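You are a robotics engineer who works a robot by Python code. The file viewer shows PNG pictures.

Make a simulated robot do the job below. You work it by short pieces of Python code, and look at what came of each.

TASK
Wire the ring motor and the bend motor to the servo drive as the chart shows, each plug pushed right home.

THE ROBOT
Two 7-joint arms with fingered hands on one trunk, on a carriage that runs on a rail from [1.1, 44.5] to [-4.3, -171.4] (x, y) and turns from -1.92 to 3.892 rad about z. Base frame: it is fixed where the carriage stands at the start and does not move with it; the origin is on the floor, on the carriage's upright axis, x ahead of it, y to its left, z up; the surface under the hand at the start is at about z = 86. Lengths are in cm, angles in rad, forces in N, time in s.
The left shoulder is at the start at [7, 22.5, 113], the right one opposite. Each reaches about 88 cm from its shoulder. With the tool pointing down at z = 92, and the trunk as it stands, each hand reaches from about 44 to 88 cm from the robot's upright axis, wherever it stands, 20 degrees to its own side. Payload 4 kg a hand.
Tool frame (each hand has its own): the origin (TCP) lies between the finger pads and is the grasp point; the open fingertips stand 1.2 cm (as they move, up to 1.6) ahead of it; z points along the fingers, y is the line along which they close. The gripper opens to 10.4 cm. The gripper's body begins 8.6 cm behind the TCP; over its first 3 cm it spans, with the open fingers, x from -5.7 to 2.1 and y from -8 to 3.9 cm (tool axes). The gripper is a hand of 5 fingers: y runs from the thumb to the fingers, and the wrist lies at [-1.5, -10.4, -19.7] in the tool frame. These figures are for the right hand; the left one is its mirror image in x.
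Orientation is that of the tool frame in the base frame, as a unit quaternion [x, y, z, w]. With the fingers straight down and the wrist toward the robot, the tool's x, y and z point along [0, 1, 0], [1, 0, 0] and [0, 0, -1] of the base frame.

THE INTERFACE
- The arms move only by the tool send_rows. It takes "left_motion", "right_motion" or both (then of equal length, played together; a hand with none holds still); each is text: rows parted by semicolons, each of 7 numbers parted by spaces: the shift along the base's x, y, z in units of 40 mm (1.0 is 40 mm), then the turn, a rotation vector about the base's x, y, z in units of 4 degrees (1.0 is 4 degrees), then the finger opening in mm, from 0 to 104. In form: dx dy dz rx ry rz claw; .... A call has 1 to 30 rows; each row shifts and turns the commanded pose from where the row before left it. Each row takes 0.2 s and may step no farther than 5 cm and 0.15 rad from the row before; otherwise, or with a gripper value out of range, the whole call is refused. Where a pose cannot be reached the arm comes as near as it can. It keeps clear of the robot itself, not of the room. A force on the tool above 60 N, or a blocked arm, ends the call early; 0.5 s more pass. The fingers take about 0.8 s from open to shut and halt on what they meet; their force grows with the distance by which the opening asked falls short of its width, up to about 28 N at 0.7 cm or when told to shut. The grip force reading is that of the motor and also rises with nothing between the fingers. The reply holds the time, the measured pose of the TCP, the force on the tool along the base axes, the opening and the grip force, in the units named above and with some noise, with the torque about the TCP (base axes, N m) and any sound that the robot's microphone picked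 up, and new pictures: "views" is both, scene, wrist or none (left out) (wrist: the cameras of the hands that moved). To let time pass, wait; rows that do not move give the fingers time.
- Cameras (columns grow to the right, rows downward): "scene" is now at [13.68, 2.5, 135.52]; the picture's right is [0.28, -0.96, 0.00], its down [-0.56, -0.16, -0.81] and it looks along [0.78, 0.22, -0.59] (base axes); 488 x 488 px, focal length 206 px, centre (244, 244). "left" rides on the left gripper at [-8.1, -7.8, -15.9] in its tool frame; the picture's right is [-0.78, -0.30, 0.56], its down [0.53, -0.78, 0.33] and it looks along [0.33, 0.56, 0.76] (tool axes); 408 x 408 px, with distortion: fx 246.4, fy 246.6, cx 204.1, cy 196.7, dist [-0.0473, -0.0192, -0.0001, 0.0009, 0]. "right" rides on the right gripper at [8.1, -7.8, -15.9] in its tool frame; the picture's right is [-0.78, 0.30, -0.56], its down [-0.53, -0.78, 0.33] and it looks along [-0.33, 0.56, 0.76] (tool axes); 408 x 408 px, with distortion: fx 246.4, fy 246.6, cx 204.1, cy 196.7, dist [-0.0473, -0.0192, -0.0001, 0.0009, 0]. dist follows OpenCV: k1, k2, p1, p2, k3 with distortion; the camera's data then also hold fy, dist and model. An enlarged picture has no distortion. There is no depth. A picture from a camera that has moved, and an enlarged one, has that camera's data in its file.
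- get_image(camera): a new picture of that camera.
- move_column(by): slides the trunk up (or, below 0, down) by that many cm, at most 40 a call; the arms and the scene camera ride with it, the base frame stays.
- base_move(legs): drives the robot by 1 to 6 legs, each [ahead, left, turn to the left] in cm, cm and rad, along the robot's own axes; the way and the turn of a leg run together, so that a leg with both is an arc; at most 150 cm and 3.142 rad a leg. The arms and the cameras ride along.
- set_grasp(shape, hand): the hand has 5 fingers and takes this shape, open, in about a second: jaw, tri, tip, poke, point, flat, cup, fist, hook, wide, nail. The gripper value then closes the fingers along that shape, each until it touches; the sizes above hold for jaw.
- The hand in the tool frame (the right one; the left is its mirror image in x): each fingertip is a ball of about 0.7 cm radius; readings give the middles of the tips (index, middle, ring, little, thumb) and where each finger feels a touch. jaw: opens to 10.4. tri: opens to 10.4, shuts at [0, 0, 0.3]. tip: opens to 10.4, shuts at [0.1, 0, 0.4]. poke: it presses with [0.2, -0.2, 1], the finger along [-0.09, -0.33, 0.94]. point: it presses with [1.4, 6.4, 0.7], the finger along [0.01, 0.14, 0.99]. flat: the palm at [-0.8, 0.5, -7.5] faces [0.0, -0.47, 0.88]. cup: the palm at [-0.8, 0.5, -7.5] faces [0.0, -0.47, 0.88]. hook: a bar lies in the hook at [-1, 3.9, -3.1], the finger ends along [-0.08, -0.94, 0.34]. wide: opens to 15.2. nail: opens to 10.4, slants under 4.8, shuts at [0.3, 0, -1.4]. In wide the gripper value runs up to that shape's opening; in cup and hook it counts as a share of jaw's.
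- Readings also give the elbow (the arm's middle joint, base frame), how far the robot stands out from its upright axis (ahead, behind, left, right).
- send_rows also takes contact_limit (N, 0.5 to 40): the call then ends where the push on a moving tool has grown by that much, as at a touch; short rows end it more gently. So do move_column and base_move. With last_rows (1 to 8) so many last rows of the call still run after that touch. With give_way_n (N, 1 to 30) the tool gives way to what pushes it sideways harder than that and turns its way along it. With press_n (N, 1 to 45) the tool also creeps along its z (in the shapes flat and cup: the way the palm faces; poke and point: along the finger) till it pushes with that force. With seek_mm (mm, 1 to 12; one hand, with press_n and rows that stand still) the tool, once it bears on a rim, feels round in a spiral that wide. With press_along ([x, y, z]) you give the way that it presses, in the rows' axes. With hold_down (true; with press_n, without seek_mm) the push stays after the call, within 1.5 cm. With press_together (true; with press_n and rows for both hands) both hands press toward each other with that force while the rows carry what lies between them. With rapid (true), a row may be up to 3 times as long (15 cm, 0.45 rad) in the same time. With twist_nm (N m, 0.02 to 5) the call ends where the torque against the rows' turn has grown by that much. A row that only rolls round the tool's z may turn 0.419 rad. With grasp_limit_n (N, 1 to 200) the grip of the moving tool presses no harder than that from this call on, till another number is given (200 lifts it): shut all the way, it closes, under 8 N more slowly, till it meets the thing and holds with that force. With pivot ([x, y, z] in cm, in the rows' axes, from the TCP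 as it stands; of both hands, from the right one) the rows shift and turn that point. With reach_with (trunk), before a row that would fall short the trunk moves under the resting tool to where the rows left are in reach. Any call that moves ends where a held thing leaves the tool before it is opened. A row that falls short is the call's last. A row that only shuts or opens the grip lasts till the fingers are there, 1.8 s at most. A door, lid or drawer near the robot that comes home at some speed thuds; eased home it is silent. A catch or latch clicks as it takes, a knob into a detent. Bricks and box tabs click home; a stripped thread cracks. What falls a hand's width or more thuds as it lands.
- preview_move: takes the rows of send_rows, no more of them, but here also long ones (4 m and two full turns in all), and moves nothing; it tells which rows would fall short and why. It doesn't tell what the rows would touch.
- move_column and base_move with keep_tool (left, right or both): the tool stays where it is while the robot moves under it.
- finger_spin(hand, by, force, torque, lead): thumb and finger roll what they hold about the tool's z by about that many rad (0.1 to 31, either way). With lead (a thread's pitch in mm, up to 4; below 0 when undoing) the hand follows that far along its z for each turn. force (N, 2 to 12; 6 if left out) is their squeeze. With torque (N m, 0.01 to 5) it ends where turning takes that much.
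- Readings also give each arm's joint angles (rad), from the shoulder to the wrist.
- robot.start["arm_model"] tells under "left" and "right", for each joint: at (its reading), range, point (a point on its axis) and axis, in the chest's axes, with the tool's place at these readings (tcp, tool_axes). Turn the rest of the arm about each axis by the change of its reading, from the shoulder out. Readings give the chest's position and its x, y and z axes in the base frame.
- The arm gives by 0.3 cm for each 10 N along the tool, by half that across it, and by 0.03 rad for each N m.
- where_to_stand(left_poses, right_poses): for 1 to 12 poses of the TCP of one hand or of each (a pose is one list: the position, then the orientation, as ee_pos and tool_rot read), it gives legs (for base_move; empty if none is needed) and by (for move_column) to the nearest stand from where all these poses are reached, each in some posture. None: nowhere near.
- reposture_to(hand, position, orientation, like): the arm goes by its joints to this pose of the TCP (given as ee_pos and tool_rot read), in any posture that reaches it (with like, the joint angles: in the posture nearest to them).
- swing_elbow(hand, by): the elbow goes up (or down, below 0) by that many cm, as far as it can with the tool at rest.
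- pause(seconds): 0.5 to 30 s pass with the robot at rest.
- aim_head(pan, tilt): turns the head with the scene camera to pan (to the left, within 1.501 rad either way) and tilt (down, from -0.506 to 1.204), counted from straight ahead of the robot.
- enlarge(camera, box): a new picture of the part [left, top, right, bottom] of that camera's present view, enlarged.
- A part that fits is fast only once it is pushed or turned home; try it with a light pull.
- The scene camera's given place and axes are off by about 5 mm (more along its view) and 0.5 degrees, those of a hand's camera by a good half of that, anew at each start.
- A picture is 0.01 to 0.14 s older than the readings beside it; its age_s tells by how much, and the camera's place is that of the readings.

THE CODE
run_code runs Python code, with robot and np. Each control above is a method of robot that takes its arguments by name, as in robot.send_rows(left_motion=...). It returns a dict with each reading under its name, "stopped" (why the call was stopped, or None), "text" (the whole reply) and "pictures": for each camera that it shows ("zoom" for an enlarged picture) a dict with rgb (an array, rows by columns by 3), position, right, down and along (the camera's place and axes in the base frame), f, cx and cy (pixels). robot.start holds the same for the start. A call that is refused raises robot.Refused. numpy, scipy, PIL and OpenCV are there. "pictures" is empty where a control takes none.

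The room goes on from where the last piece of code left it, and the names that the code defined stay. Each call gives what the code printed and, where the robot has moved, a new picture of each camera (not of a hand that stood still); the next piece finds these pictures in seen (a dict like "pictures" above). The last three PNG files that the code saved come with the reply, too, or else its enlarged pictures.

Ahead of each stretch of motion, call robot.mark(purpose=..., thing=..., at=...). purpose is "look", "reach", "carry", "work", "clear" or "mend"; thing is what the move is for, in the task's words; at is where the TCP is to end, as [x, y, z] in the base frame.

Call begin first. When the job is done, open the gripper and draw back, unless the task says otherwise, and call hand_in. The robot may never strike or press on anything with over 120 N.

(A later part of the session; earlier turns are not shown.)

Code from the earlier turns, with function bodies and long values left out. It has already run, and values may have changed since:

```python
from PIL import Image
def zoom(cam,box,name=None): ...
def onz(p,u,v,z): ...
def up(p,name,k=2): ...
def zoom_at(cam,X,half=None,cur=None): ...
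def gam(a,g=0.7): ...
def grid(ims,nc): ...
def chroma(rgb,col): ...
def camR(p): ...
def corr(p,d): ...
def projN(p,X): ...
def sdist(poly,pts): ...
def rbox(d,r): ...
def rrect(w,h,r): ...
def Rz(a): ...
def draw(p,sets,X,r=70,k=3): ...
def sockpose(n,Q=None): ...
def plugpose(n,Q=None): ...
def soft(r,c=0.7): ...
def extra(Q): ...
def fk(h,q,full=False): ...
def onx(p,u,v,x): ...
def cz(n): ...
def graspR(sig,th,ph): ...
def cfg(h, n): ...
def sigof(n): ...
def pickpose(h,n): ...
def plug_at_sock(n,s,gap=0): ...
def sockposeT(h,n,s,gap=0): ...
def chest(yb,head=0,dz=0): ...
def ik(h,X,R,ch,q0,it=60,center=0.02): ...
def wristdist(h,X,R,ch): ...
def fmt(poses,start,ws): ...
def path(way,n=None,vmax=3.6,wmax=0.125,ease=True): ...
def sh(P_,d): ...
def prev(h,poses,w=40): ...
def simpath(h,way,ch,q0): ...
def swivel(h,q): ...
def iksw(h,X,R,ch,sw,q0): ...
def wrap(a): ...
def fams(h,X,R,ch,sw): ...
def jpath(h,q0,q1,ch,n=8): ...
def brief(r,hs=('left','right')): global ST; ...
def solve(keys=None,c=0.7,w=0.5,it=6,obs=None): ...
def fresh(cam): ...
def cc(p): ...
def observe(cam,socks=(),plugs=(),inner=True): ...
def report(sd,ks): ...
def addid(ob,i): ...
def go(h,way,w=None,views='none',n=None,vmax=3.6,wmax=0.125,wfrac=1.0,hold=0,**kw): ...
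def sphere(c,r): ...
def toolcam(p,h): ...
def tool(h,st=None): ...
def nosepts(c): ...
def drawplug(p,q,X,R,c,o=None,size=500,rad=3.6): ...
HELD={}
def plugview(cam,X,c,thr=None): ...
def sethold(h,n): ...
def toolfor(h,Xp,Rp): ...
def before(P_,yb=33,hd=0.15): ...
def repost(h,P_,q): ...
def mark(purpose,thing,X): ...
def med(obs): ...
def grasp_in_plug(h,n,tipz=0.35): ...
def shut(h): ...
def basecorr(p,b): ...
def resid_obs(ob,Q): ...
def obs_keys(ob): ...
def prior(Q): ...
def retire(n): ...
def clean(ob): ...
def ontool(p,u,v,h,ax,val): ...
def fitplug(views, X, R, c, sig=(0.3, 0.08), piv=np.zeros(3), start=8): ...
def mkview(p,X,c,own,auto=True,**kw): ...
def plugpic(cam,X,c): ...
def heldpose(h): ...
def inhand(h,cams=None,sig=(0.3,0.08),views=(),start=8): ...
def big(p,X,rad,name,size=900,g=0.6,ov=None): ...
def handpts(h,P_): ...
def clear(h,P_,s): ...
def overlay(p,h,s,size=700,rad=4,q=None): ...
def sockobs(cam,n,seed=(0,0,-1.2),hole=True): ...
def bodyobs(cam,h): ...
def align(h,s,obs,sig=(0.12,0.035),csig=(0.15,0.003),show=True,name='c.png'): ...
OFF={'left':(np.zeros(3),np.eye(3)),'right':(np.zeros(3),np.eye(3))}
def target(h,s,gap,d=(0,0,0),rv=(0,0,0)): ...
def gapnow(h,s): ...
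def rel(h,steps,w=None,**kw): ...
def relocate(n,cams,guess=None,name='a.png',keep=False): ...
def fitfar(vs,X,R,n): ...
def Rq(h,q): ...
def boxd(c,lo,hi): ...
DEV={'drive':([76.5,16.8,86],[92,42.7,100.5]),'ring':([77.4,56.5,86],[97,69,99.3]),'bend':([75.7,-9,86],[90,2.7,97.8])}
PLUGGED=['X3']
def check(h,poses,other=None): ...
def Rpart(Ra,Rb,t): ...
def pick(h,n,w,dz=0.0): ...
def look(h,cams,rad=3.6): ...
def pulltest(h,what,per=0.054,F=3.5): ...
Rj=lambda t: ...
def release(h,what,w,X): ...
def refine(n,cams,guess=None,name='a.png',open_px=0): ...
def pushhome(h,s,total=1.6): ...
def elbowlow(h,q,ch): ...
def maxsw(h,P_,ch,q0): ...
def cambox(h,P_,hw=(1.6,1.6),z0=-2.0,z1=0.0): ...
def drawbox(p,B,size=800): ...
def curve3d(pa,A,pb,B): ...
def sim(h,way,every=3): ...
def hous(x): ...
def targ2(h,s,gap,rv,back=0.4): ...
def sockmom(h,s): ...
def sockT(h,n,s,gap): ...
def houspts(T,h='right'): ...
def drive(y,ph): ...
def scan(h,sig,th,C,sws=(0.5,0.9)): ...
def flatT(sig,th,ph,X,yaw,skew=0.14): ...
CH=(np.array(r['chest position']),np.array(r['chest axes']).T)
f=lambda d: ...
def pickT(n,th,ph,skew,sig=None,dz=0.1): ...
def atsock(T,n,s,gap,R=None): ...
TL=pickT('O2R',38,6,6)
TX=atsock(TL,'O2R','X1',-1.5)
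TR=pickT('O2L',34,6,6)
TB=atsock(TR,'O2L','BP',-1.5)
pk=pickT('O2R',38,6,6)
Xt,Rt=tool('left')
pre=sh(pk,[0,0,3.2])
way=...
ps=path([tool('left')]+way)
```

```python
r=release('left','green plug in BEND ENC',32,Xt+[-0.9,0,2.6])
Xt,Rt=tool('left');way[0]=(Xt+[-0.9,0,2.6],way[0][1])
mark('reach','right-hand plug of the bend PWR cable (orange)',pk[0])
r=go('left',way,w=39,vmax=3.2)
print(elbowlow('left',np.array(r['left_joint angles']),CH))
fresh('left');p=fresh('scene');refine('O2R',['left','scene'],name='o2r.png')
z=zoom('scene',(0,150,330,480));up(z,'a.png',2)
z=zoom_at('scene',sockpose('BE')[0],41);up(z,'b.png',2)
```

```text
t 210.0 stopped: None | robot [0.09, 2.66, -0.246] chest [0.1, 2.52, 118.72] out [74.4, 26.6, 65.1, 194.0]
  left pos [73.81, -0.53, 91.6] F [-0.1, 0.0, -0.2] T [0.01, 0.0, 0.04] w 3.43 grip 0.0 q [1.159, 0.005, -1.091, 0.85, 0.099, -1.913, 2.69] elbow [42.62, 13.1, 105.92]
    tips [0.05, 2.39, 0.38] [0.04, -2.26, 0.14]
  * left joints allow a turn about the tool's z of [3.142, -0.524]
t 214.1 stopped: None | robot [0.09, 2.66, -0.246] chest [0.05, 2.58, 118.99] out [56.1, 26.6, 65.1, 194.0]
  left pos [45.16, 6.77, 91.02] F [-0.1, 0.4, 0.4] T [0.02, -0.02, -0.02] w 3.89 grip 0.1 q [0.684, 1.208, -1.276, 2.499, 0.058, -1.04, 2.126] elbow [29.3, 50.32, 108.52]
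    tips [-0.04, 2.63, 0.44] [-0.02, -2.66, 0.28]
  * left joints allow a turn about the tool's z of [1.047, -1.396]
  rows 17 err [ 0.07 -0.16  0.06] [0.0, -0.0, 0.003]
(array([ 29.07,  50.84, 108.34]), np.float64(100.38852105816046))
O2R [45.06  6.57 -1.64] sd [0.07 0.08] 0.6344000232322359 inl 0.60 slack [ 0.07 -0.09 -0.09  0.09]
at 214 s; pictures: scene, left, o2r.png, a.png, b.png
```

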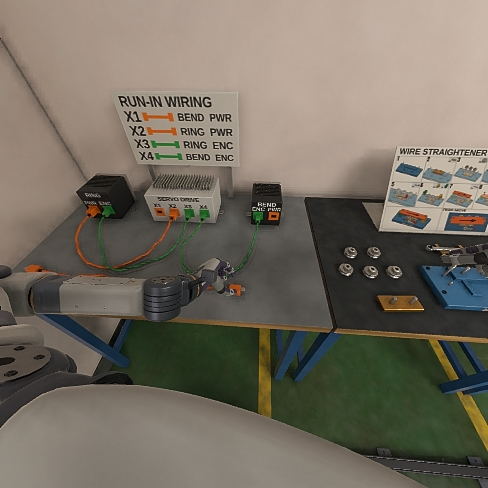

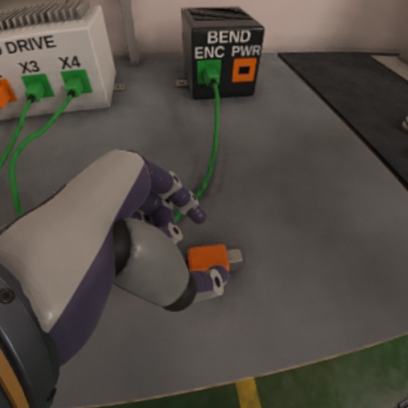

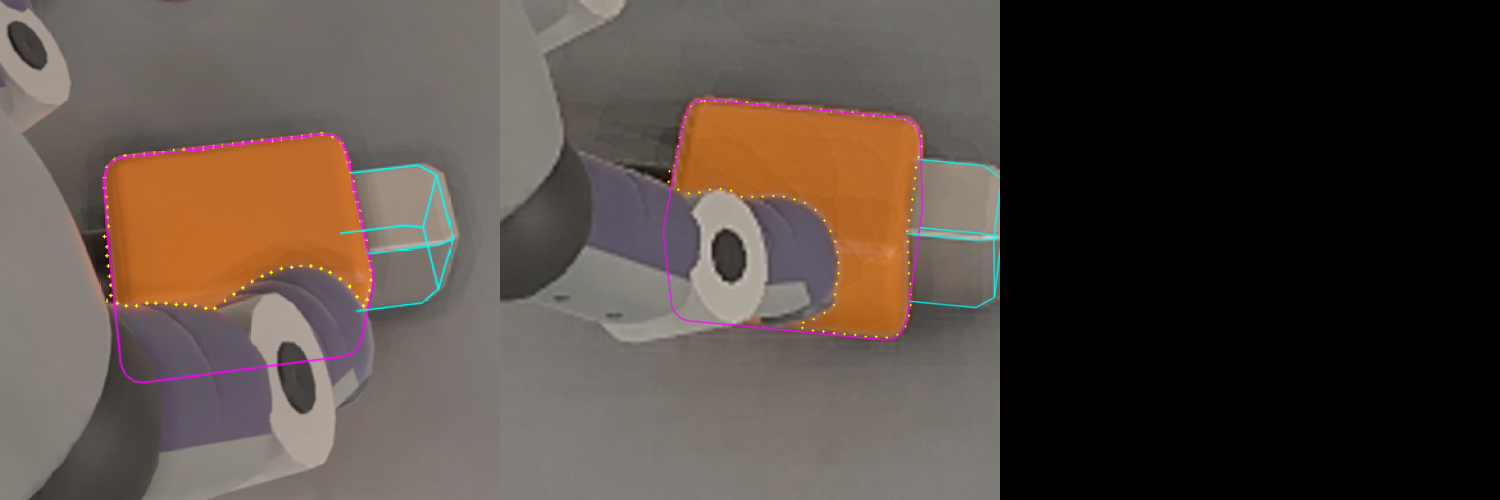

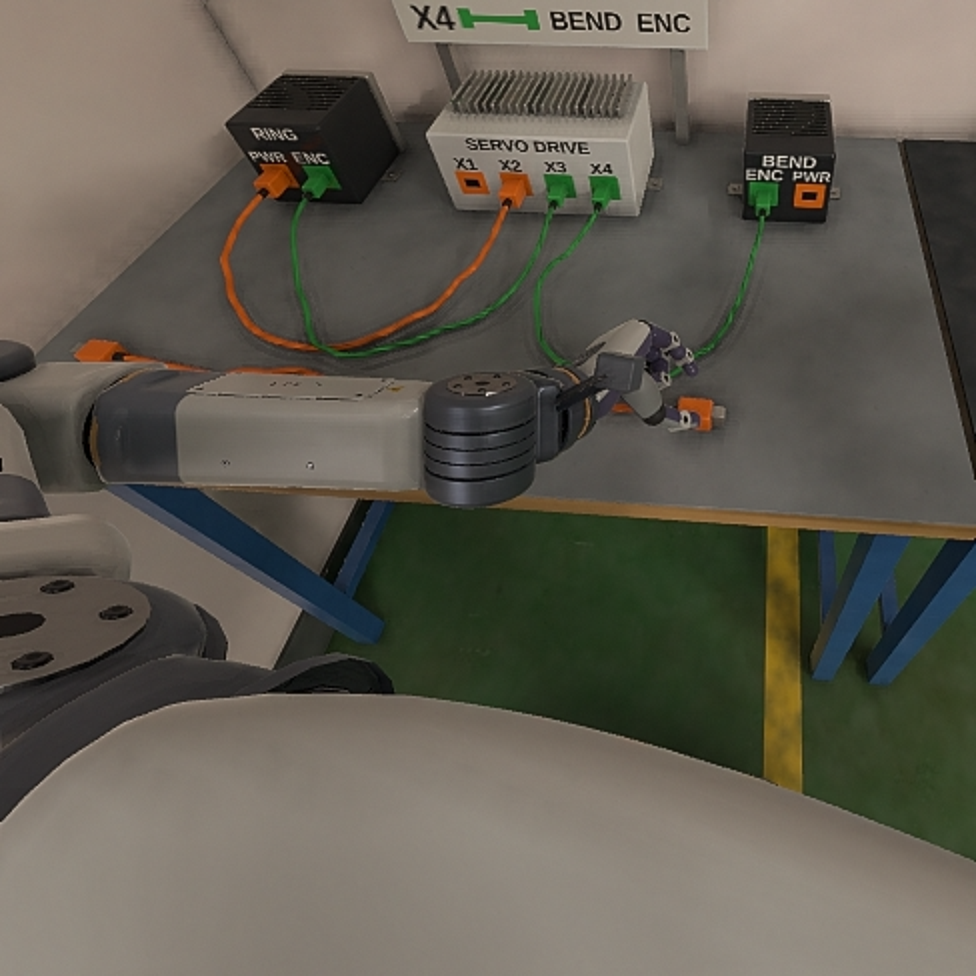

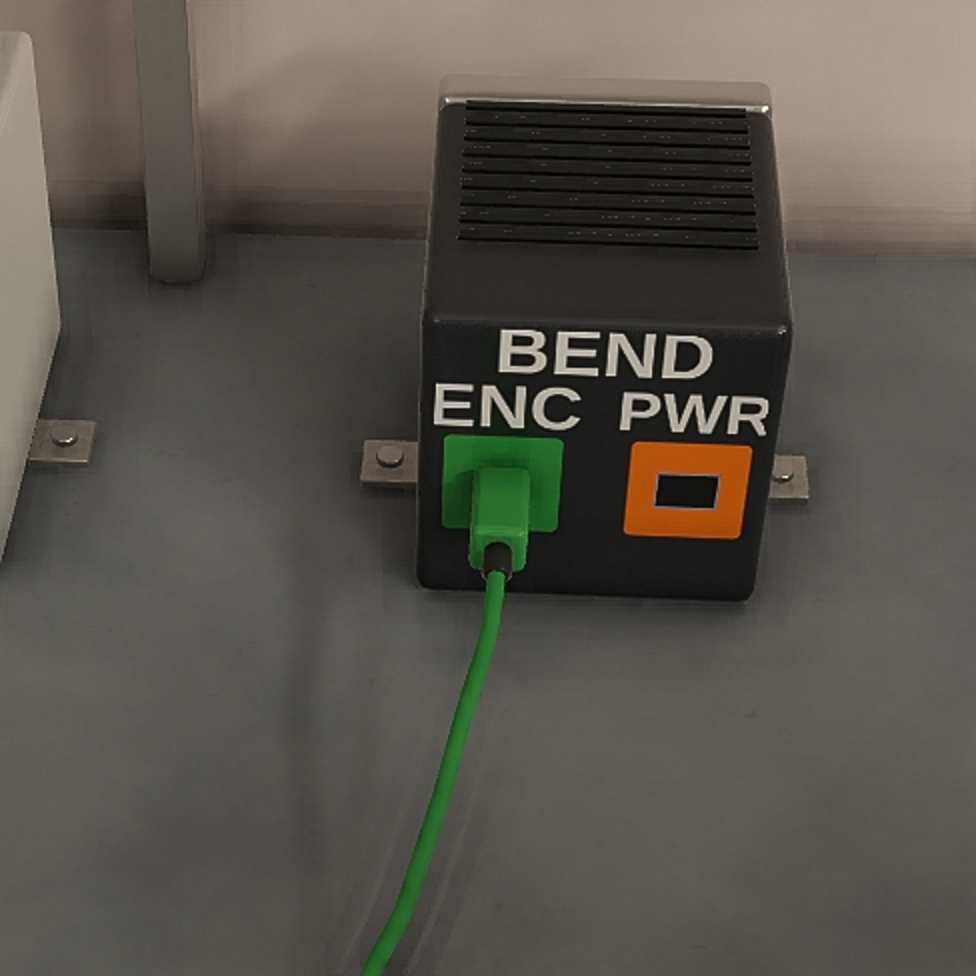

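```python
CH=(np.array(r['chest position']),np.array(r['chest axes']).T)
pk=pickT('O2R',38,6,6,dz=0.05)
r=go('left',[pk],w=38,n=4,wfrac=0.75,contact_limit=5)
if r['stopped'] is None:
    fresh('left');fresh('scene');refine('O2R',['left','scene'],name='o2r.png')
    print((tool('left')[0]+0.4*tool('left')[1][:,2]-plugpose('O2R')[0])@plugpose('O2R')[1])
    shut('left');sethold('left','O2R');OFF['left']=(np.zeros(3),np.eye(3))
    fresh('left');fresh('scene')
    ims=inhand('left',['left','scene']);Image.fromarray(grid(ims,2)).save('c.png');print(HELD['left'])
```

```text
t 215.8 stopped: None | robot [0.09, 2.66, -0.246] chest [0.07, 2.58, 118.99] out [56.1, 26.6, 65.1, 194.0]
  left pos [45.06, 6.97, 87.64] F [0.2, 0.0, -0.4] T [0.02, -0.01, -0.02] w 3.89 grip 0.0 q [0.602, 1.187, -1.299, 2.436, -0.063, -0.988, 2.166] elbow [28.68, 50.28, 107.51]
    tips [-0.04, 2.63, 0.44] [-0.02, -2.66, 0.28]
  * left joints allow a turn about the tool's z of [0.873, -1.571]
  rows 4 err [ 0.21 -0.1   0.1 ] [0.0, -0.0, -0.007]
O2R [45.15  6.56 -1.64] sd [0.07 0.07] 0.5981885202176368 inl 0.83 slack [ 0.04 -0.01 -0.04  0.03]
[-0.34  0.14  0.21]
t 217.6 stopped: None | robot [0.09, 2.66, -0.246] chest [0.06, 2.58, 118.99] out [56.1, 26.6, 65.1, 194.0]
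  left pos [45.05, 6.98, 87.64] F [-0.4, 1.0, 0.6] T [0.01, 0.01, 0.02] w 1.81 grip 28.4 q [0.602, 1.187, -1.299, 2.436, -0.061, -0.99, 2.166] elbow [28.68, 50.28, 107.51]
    tips [-0.1, 1.68, 0.46] [-0.06, -1.68, 0.2]
  * left_mean force [-0.02, -0.15, 0.08]
  * left_touch [[0.0, 1.24, 0.26], None, None, None, [-0.02, -1.18, 0.31]]
  * right_mean force [0.06, 0.19, 0.14]
  * left joints allow a turn about the tool's z of [0.873, -1.571]
 in hand: shift [-0.03 -0.04 -0.02] turn deg [ 2.17 -0.18  1.92] sd [0.02 0.06 0.1 ] [1.95 0.9  0.75] inl 0.68 slack [ 0.   -0.   -0.05  0.06]
('O2R', array([-0.11, -0.23,  0.74]), array([[-0.79, -0.08, -0.61],
       [-0.13,  0.99,  0.05],
       [ 0.6 ,  0.12, -0.79]]))
at 218 s; pictures: scene, left, o2r.png, c.png
```

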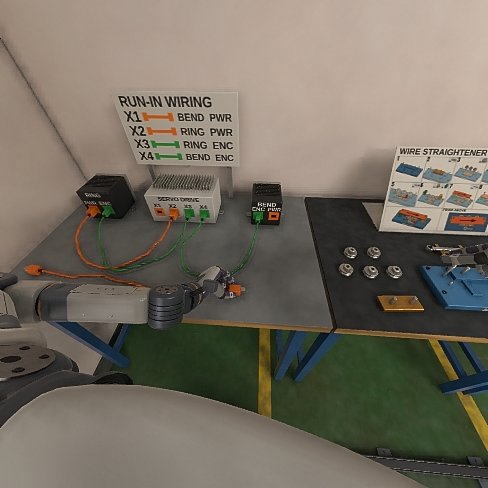

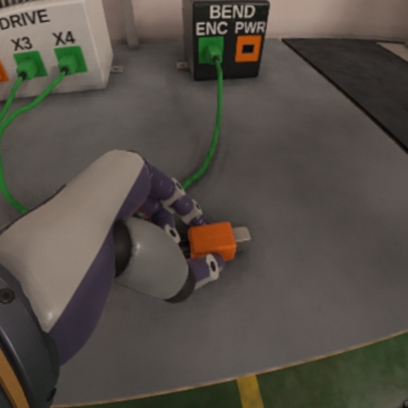

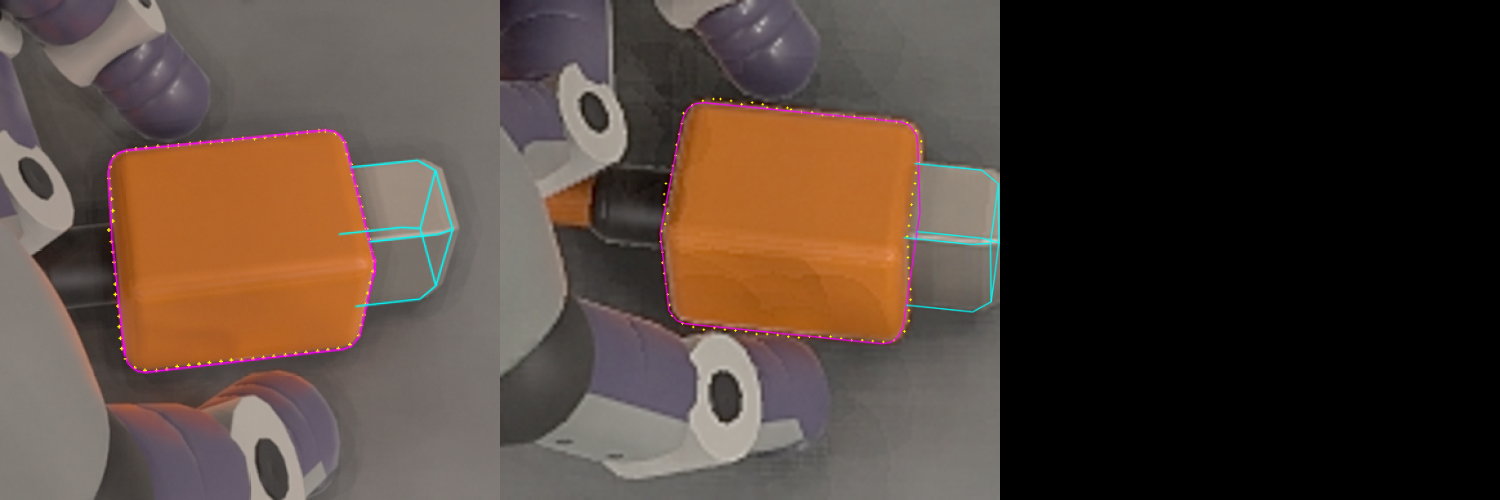

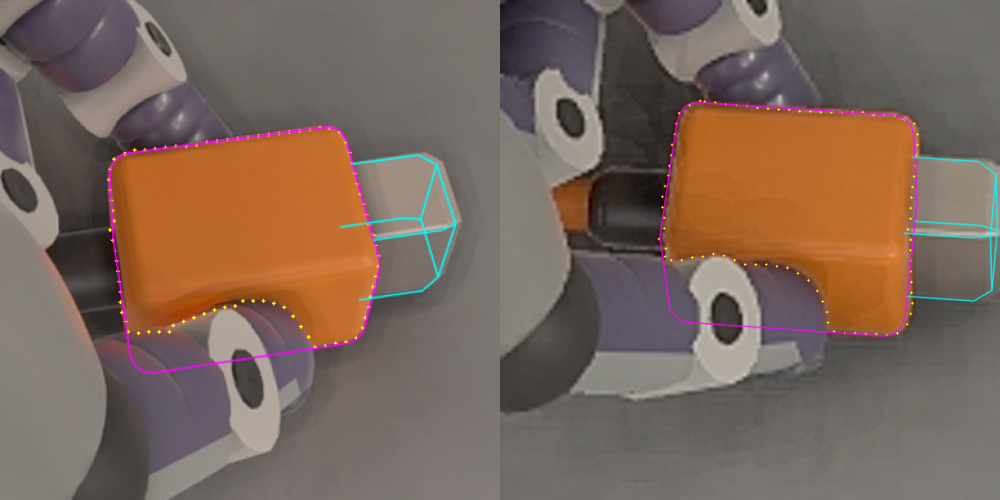

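```python
Xt,Rt=tool('left');T=target('left','X1',2.3);T5=target('left','X1',5)
wayA=[(Xt+[0.6,-0.4,3.2],Rt),(np.array([51.,5,98]),Rpart(Rt,T[1],0.03)),(np.array([56.,9,107]),Rpart(Rt,T[1],0.15)),(np.array([60.,22,108]),Rpart(Rt,T[1],0.45))]
wayB=[(np.array([64.,33,102]),Rpart(Rt,T[1],0.85)),(np.array([66.5,37.5,95]),T[1]),T5,T]
sim('left',wayA+wayB);ps=path([tool('left')]+wayA);print(len(ps));check('left',path([tool('left')]+wayA+wayB));prev('left',ps,0)
q=cc(dict(fresh('scene'),cam='scene'))
k=330/976
for uv in[(35,355),(110,280),(200,185),(95,350)]: print(onz(q,uv[0]*k,150+uv[1]*k,86 if uv[0]!=95 else 87.2))
```

```text
2 [47.  6. 93.] [ 0.68  1.19 -1.18  2.48  0.18 -1.05  2.06] 0.0 elbow [ 29.  50. 108.] wrist [ 34.  18. 106.]
5 [ 53.   5. 101.] [ 0.91  1.14 -1.    2.38  0.63 -1.13  1.95] 0.0 elbow [ 33.  49. 110.] wrist [ 40.  18. 115.]
8 [ 57.  10. 107.] [ 1.01  1.25 -0.86  2.25  1.03 -1.1   1.94] 0.0 elbow [ 31.  51. 114.] wrist [ 44.  23. 121.]
11 [ 59.  18. 108.] [ 0.93  1.47 -0.8   2.12  1.37 -0.94  1.95] 0.0 elbow [ 25.  54. 117.] wrist [ 47.  31. 122.]
14 [ 61.  24. 108.] [ 0.88  1.58 -0.8   1.96  1.68 -0.88  1.95] 0.0 elbow [ 23.  55. 119.] wrist [ 49.  38. 122.]
17 [ 62.  29. 105.] [ 0.83  1.62 -0.85  1.82  1.93 -0.85  2.  ] 0.0 elbow [ 22.  55. 120.] wrist [ 51.  43. 119.]
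20 [ 64.  34. 101.] [ 0.77  1.59 -0.91  1.64  2.16 -0.86  2.02] 0.0 elbow [ 22.  55. 119.] wrist [ 53.  48. 115.]
23 [67. 38. 94.] [ 0.69  1.45 -0.95  1.33  2.35 -0.9   1.95] 0.0 elbow [ 25.  54. 115.] wrist [ 56.  53. 106.]
26 [71. 39. 91.] [ 0.74  1.25 -0.89  1.05  2.24 -1.03  1.89] 0.0 elbow [ 29.  51. 111.] wrist [ 60.  54. 104.]
27 [72. 39. 91.] [ 0.77  1.21 -0.88  0.99  2.2  -1.07  1.9 ] 0.0 elbow [ 30.  50. 110.] wrist [ 61.  54. 104.]
14
{'table': (1.4, 'row', 27, 'pt', 2), 'drive': (2.7, 'row', 27, 'pt', 12), 'ring': (5.1, 'row', 27, 'pt', 14), 'bend': (20.6, 'row', 8, 'pt', 0), 'X3': (10.5, 'row', 27, 'pt', 12), 'X3cab': (9.5, 'row', 22, 'pt', 0), 'X2': (4.2, 'row', 27, 'pt', 12), 'X2cab': (4.2, 'row', 23, 'pt', 0), 'RP': (9.6, 'row', 27, 'pt', 14), 'RPcab': (10.0, 'row', 25, 'pt', 14), 'RE': (7.7, 'row', 27, 'pt', 14), 'REcab': (7.6, 'row', 25, 'pt', 14), 'X4': (16.0, 'row', 21, 'pt', 0), 'X4cab': (14.3, 'row', 19, 'pt', 0), 'BE': (20.4, 'row', 5, 'pt', 0), 'BEcab': (14.3, 'row', 4, 'pt', 0)}
left every row is in reach
left fingertips at the last pose, as now bent (base frame): [[60.9, 22.2, 106.9], [57.9, 26.6, 110.1], [56.4, 27.5, 109.5], [55.4, 28.1, 109.0], [58.6, 21.0, 108.9]]
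[50.35 81.3  86.  ]
[62.04 81.58 86.  ]
[81.51 82.78 86.  ]
[50.46 73.43 87.2 ]
at 218 s; pictures: scene
```

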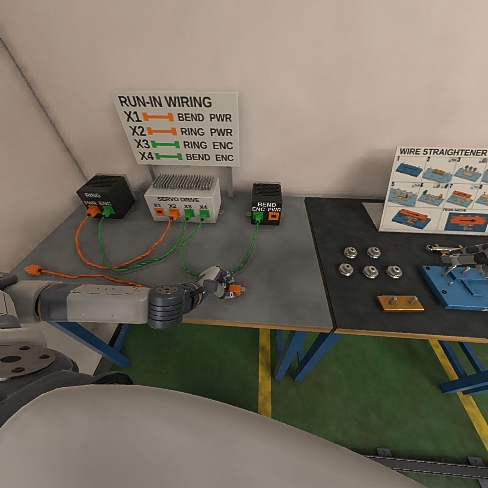

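```python
mark('carry','bend PWR cable (orange) plug to X1',T[0])
r=go('left',wayA,vmax=3.2)
fresh('left');p=fresh('scene')
z=zoom('scene',(0,130,300,430));up(z,'a.png',2)
ims=inhand('left',['left']);Image.fromarray(grid(ims,1)).save('c.png')
```

```text
t 221.8 stopped: None | robot [0.09, 2.66, -0.246] chest [0.03, 2.6, 118.8] out [56.1, 26.6, 65.1, 194.0]
  left pos [59.62, 22.03, 107.93] F [0.4, -0.5, 0.4] T [-0.01, -0.02, 0.0] w 1.77 grip 27.9 q [1.018, 1.557, -0.916, 2.049, 1.546, -0.894, 1.962] elbow [23.35, 55.08, 118.82]
    tips [-0.02, 1.51, 0.28] [-0.24, -1.7, 0.34]
  * left_touch [[-0.15, 1.17, 0.31], None, None, None, [-0.19, -1.17, 0.36]]
  * left joints allow a turn about the tool's z of [0.698, -1.745]
  rows 15 err [-0.29  0.24 -0.29] [0.003, 0.002, 0.004]
 in hand: shift [ 0.06 -0.01  0.07] turn deg [-1.42 -2.74  3.42] sd [0.03 0.07 0.13] [3.22 1.17 1.01] inl 0.68 slack [-0.  0.]
at 222 s; pictures: scene, left, a.png, c.png
```

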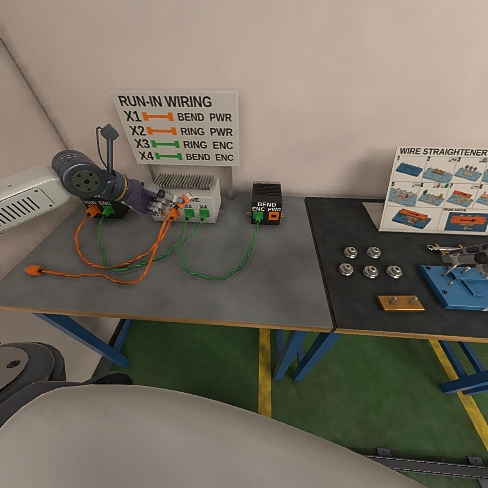

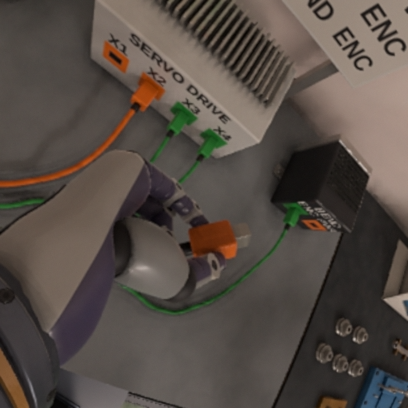

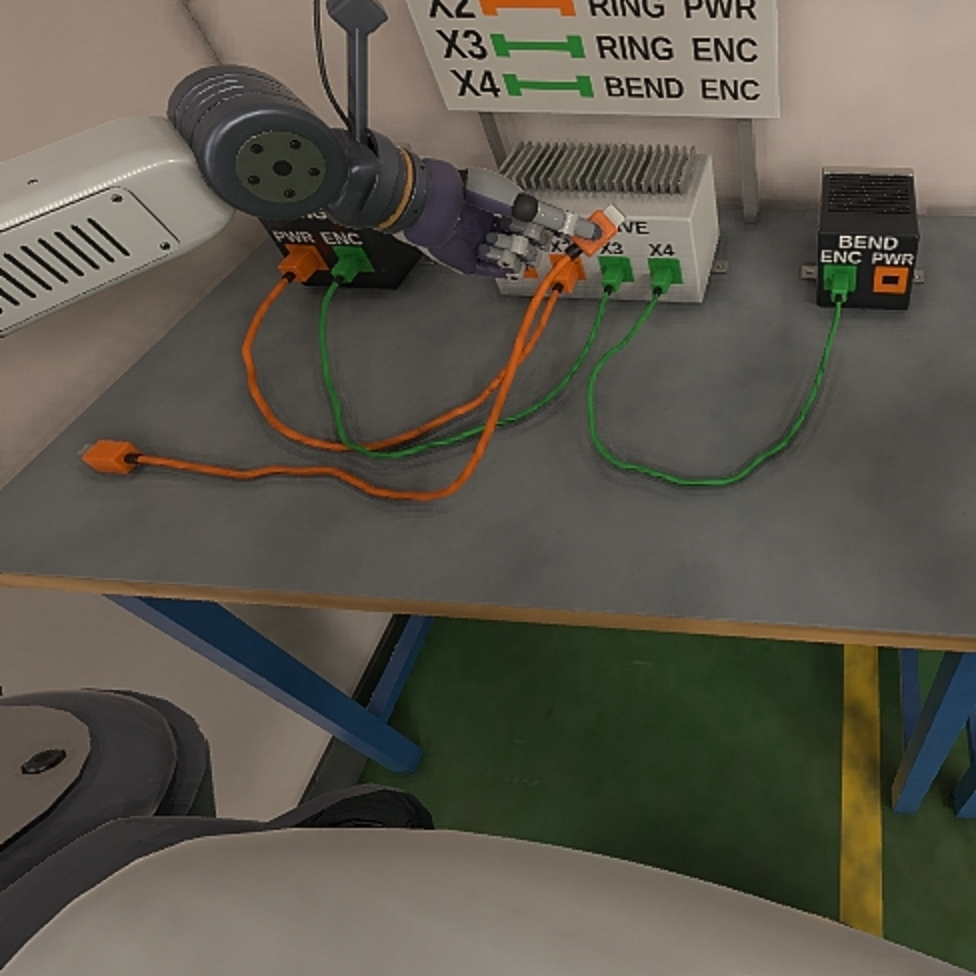

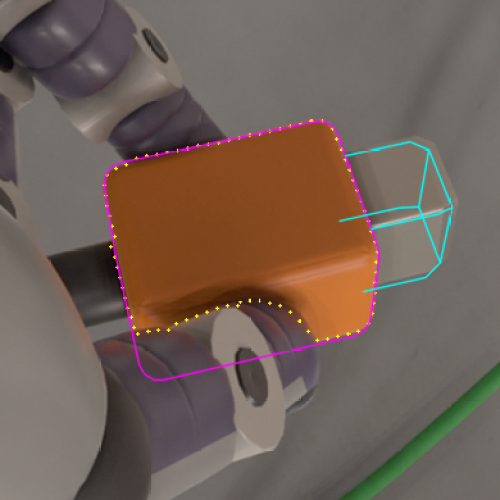

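```python
ims=inhand('left',['left','scene'],sig=(0.15,0.04));Image.fromarray(grid(ims,2)).save('c.png')
T=target('left','X1',2.4);T5=target('left','X1',5)
for g in(2.4,0,-0.6):
    P=houspts(target('left','X1',g),'left');print(round(boxd(P,*map(np.array,DEV['ring'])).min(),1),P.min(0),P.max(0))
Xt,Rt=tool('left')
wayB=[(np.array([64.5,33,102]),Rpart(Rt,T[1],0.75)),(np.array([67,37.8,95]),T[1]),T5,T]
ps=path([tool('left')]+wayB,vmax=2.8);check('left',ps);prev('left',ps,0)
r=go('left',wayB,vmax=2.8)
fresh('scene');z=zoom('scene',(0,130,300,430));up(z,'c.png',2)
pa,fa,pb,fb=look('left',['left','scene'],rad=4.0)
```

```text
in hand: shift [-0.   -0.02  0.03] turn deg [-0.14 -0.46  0.15] sd [0.02 0.04 0.07] [1.23 0.83 0.82] inl 0.59 slack [ 0.   -0.   -0.09  0.1 ]
4.9 [69.35 55.72 99.11] [ 72.49  59.08 102.8 ]
2.5 [71.75 55.66 99.11] [ 74.89  59.02 102.8 ]
1.9 [72.35 55.65 99.11] [ 75.49  59.   102.8 ]
{'table': (1.4, 'row', 14, 'pt', 2), 'drive': (3.0, 'row', 14, 'pt', 12), 'ring': (4.9, 'row', 14, 'pt', 14), 'bend': (26.0, 'row', 0, 'pt', 0), 'X3': (10.4, 'row', 14, 'pt', 12), 'X3cab': (9.7, 'row', 9, 'pt', 0), 'X2': (4.1, 'row', 14, 'pt', 12), 'X2cab': (4.3, 'row', 10, 'pt', 0), 'RP': (9.9, 'row', 14, 'pt', 14), 'RPcab': (10.5, 'row', 14, 'pt', 14), 'RE': (8.0, 'row', 14, 'pt', 14), 'REcab': (7.5, 'row', 14, 'pt', 15), 'X4': (15.9, 'row', 8, 'pt', 0), 'X4cab': (14.2, 'row', 5, 'pt', 0), 'BE': (28.6, 'row', 0, 'pt', 0), 'BEcab': (27.2, 'row', 0, 'pt', 0)}
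left every row is in reach
left fingertips at the last pose, as now bent (base frame): [[72.5, 38.8, 89.5], [68.5, 43.4, 91.9], [66.7, 43.0, 92.1], [65.5, 42.7, 92.4], [72.8, 38.6, 92.7]]
t 225.4 stopped: None | robot [0.09, 2.66, -0.246] chest [0.06, 2.67, 118.65] out [62.7, 26.6, 71.0, 194.0]
  left pos [72.44, 38.92, 90.92] F [-0.5, -0.1, -0.9] T [0.04, -0.02, -0.02] w 1.77 grip 28.1 q [0.929, 1.255, -1.154, 1.012, 2.361, -0.998, 1.758] elbow [30.22, 50.98, 112.09]
    tips [-0.02, 1.51, 0.4] [-0.09, -1.7, 0.16]
  * left_touch [[0.09, 1.1, 0.29], None, None, None, [-0.07, -1.2, 0.25]]
  * left joints allow a turn about the tool's z of [2.618, -0.524]
  rows 15 err [-0.06 -0.31 -0.  ] [-0.001, -0.004, -0.001]
at 226 s; pictures: scene, left, c.png, a.png, b.png
```

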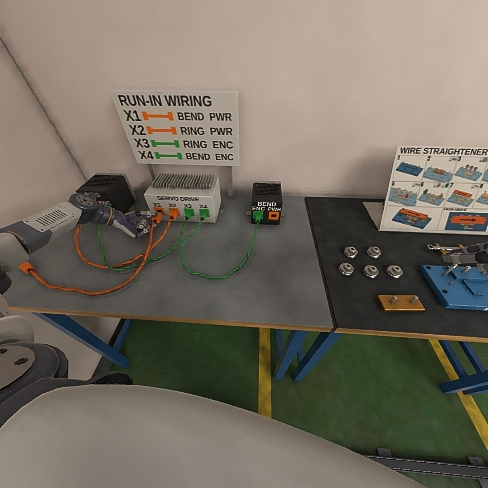

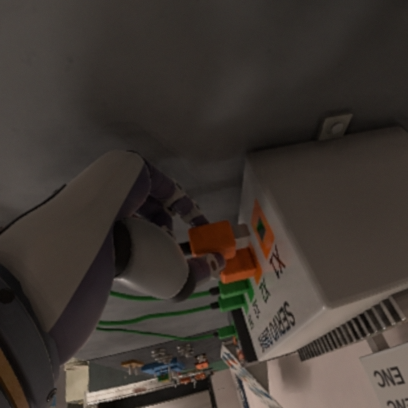

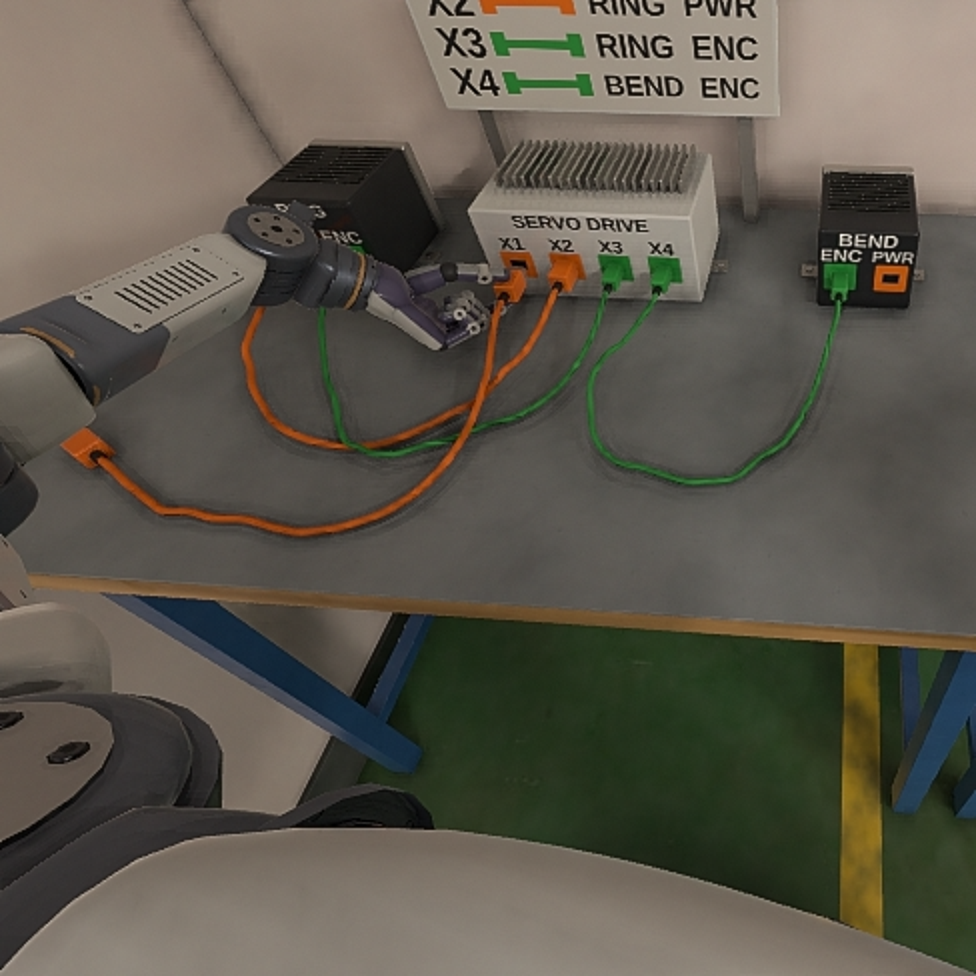

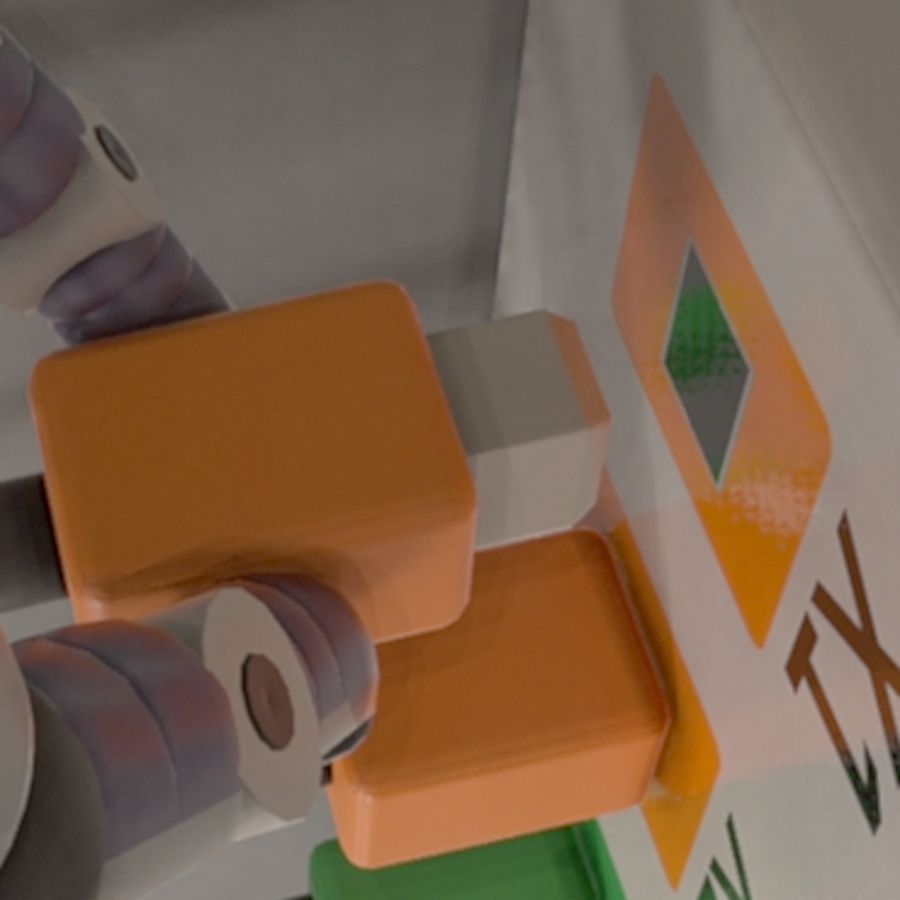

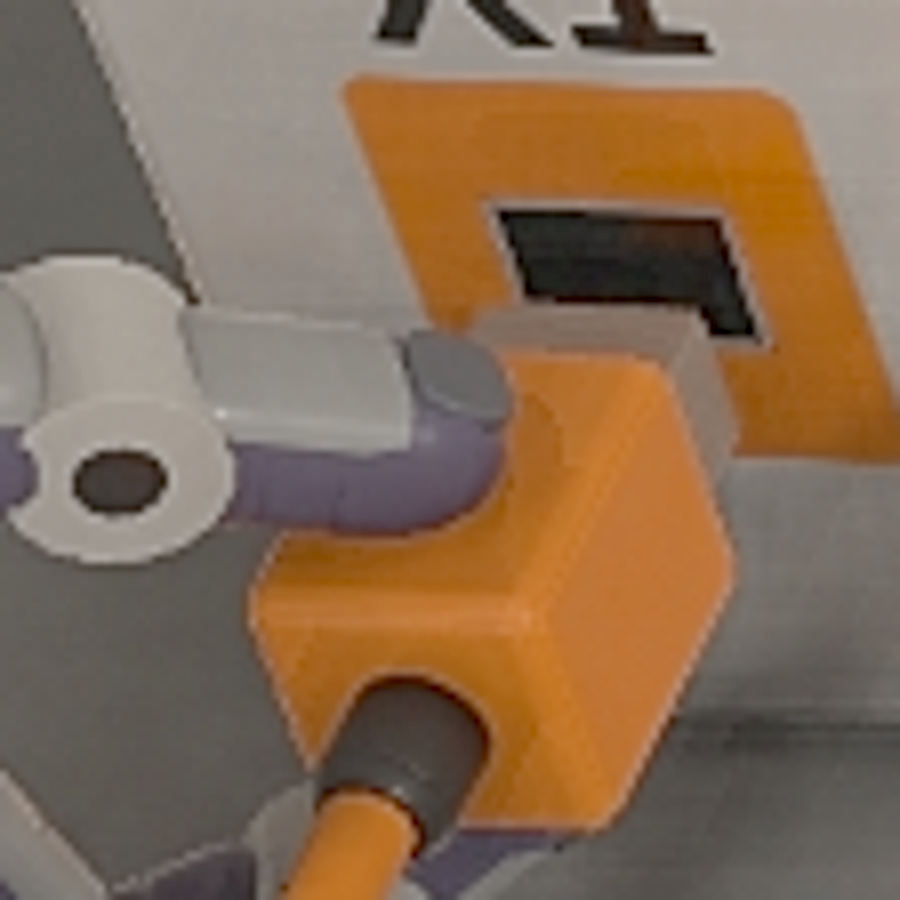

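```python
obs=[(pa,'body',0,fa([(70,347),(150,330),(240,310),(310,294),(370,281),(412,305),(435,365),(465,455),(475,510),(469,590),(440,628),(385,641),(32,395),(45,470),(70,600)]),True),
(pa,'nose',0,fa([(435,334),(490,322),(540,311),(580,335),(595,380),(608,420),(602,480),(588,512),(550,532),(485,548)]),True),
(pa,'sq','X1',fa([(648,110),(630,200),(615,285),(625,340),(680,465),(745,620),(773,610),(800,540),(828,460),(815,395),(750,262),(672,105)]),True),
(pa,'hole','X1',fa([(677,295),(680,405),(704,460),(731,445),(738,335),(710,275)]),True),
(pb,'body',0,fb([(510,353),(580,355),(640,358),(675,395),(705,480),(730,550),(715,625),(665,725),(617,808),(560,828),(480,825),(265,565),(258,640),(300,745)]),True),
(pb,'nose',0,fb([(510,307),(600,306),(685,312),(715,360),(735,420),(728,470)]),True),
(pb,'sq','X1',fb([(380,77),(550,83),(750,91),(810,150),(850,280),(890,400),(355,130),(390,220),(420,300),(790,457),(870,461)]),True),
(pb,'hole','X1',fb([(520,202),(620,207),(710,212),(745,265),(765,320),(500,250),(512,290),(740,346)]),True)]
align('left','X1',obs,sig=(0.15,0.04))
for g in(0,-0.6):
    P=houspts(target('left','X1',g),'left');print(round(boxd(P,*map(np.array,DEV['ring'])).min(),1),P.min(0),P.max(0))
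print(wristdist('left',*target('left','X1',-1.6),CH))
q=cc(dict(fresh('scene'),cam='scene'));X=onz(q,86*300/976,130+445*300/976,87.2);print(X);z=zoom_at('scene',X,30);up(z,'a.png',2)
```

```text
nose tip in socket frame [-1.15 -0.29  0.06] +- [0.01 0.03 0.02] turn(deg, socket axes) [ 1.66 -1.36  2.03]
 in-hand change [ 0.03  0.03 -0.07] [ 1.7  -2.21 -1.22] {'left': [0.147, -0.017, 0.026, -0.001, -0.003, 0.0], 'scene': [0.013, -0.015, 0.023, -0.0, 0.0, -0.001]}
 hand offset (apparent - true) [-0.09  0.03 -0.  ]
1.8 [72.54 56.06 98.63] [ 75.61  59.46 102.28]
1.2 [73.14 56.05 98.63] [ 76.21  59.45 102.28]
64.36703308354603
[50.79 75.43 87.2 ]
at 226 s; pictures: c.png, a.png
```

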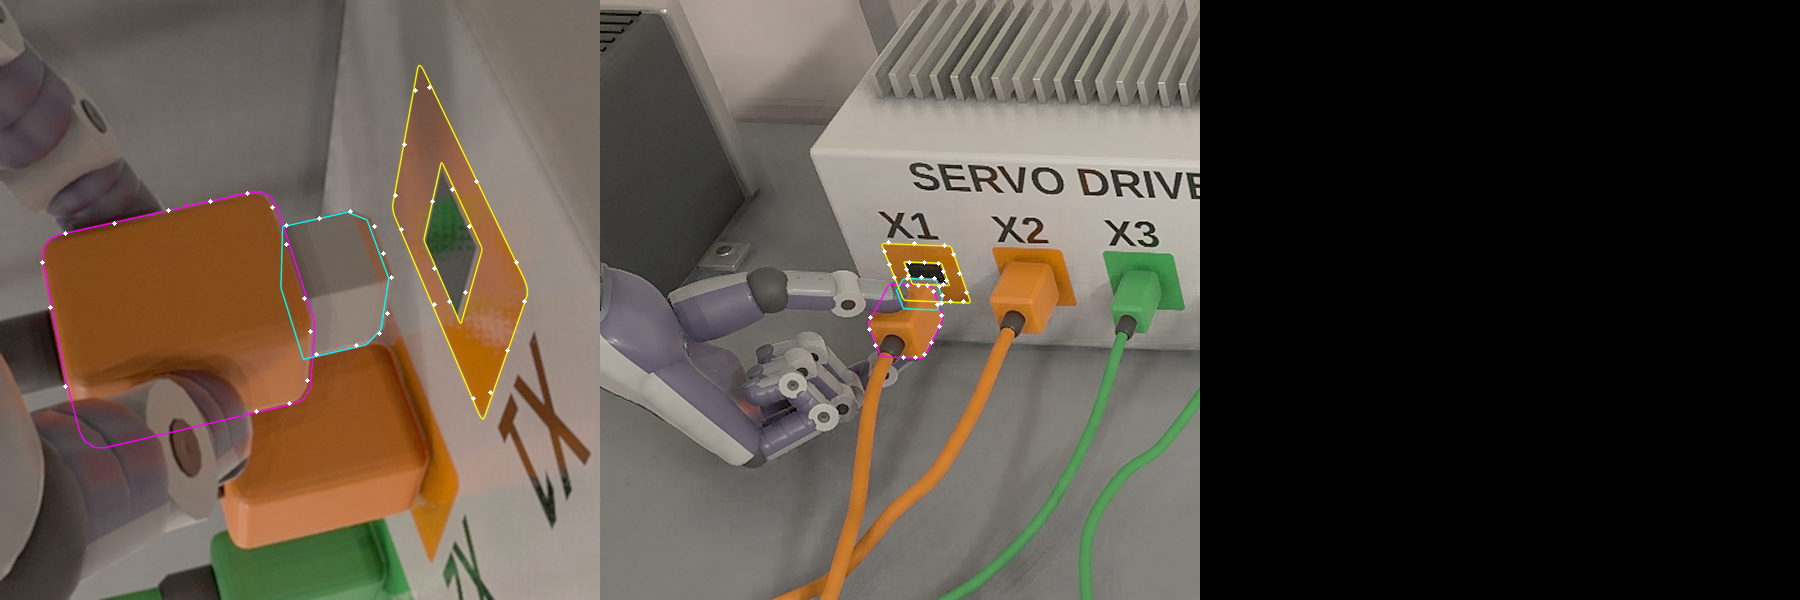

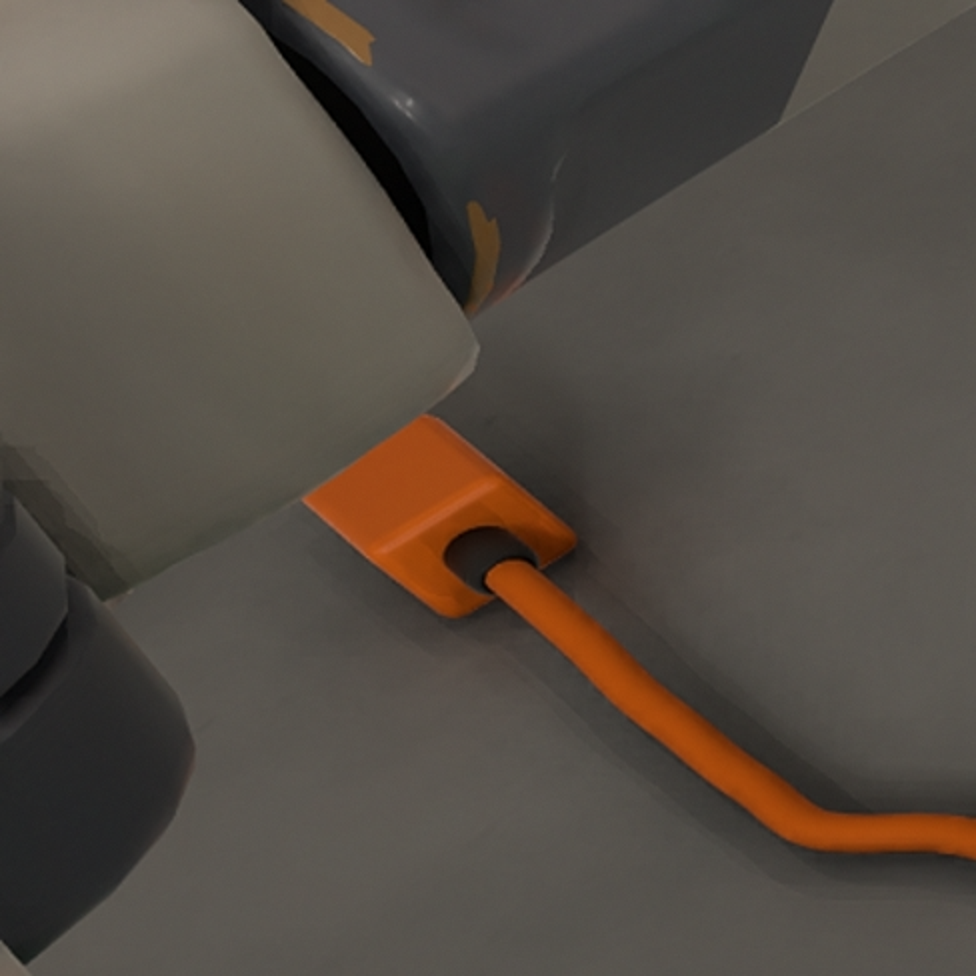

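```python
way=[target('left','X1',1.6,d=(0,0.04,0)),target('left','X1',0.35)]
prev('left',path([tool('left')]+way,n=7)+[target('left','X1',-1.5)],0)
mark('work','push orange plug into X1',target('left','X1',0)[0])
r=go('left',way,n=7,contact_limit=8,hold=2);gapnow('left','X1');sockmom('left','X1')
pa,fa,pb,fb=look('left',['left','scene'],rad=4.0)
```

```text
left every row is in reach
left fingertips at the last pose, as now bent (base frame): [[76.4, 39.0, 89.5], [72.6, 43.8, 91.9], [70.8, 43.6, 92.2], [69.6, 43.3, 92.5], [76.6, 39.0, 92.7]]
t 227.7 stopped: None | robot [0.09, 2.66, -0.246] chest [0.07, 2.58, 118.73] out [64.0, 26.6, 72.9, 194.0]
  left pos [74.13, 39.39, 91.0] F [-6.2, 0.2, -1.6] T [-0.01, 0.04, -0.06] w 1.77 grip 27.7 q [1.002, 1.134, -1.141, 0.773, 2.334, -1.168, 1.698] elbow [33.33, 48.28, 110.58]
    tips [0.03, 1.6, 0.39] [0.27, -1.59, 0.23]
  * left_mean force [-5.97, 0.99, -1.37]
  * left_touch [[-0.03, 1.21, 0.28], None, None, None, [0.07, -1.21, 0.29]]
  * right_mean force [0.1, 0.07, -0.02]
  * left joints allow a turn about the tool's z of [2.443, -0.175]
  rows 9 err [-0.27  0.17 -0.04] [0.001, 0.007, -0.003]
  nose tip (in, left, up) [ 0.57  0.17 -0.06]
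  F [-5.97  0.99 -1.37] moment at nose [-0.02  0.01 -0.05]
at 229 s; pictures: scene, left, a.png, b.png
```

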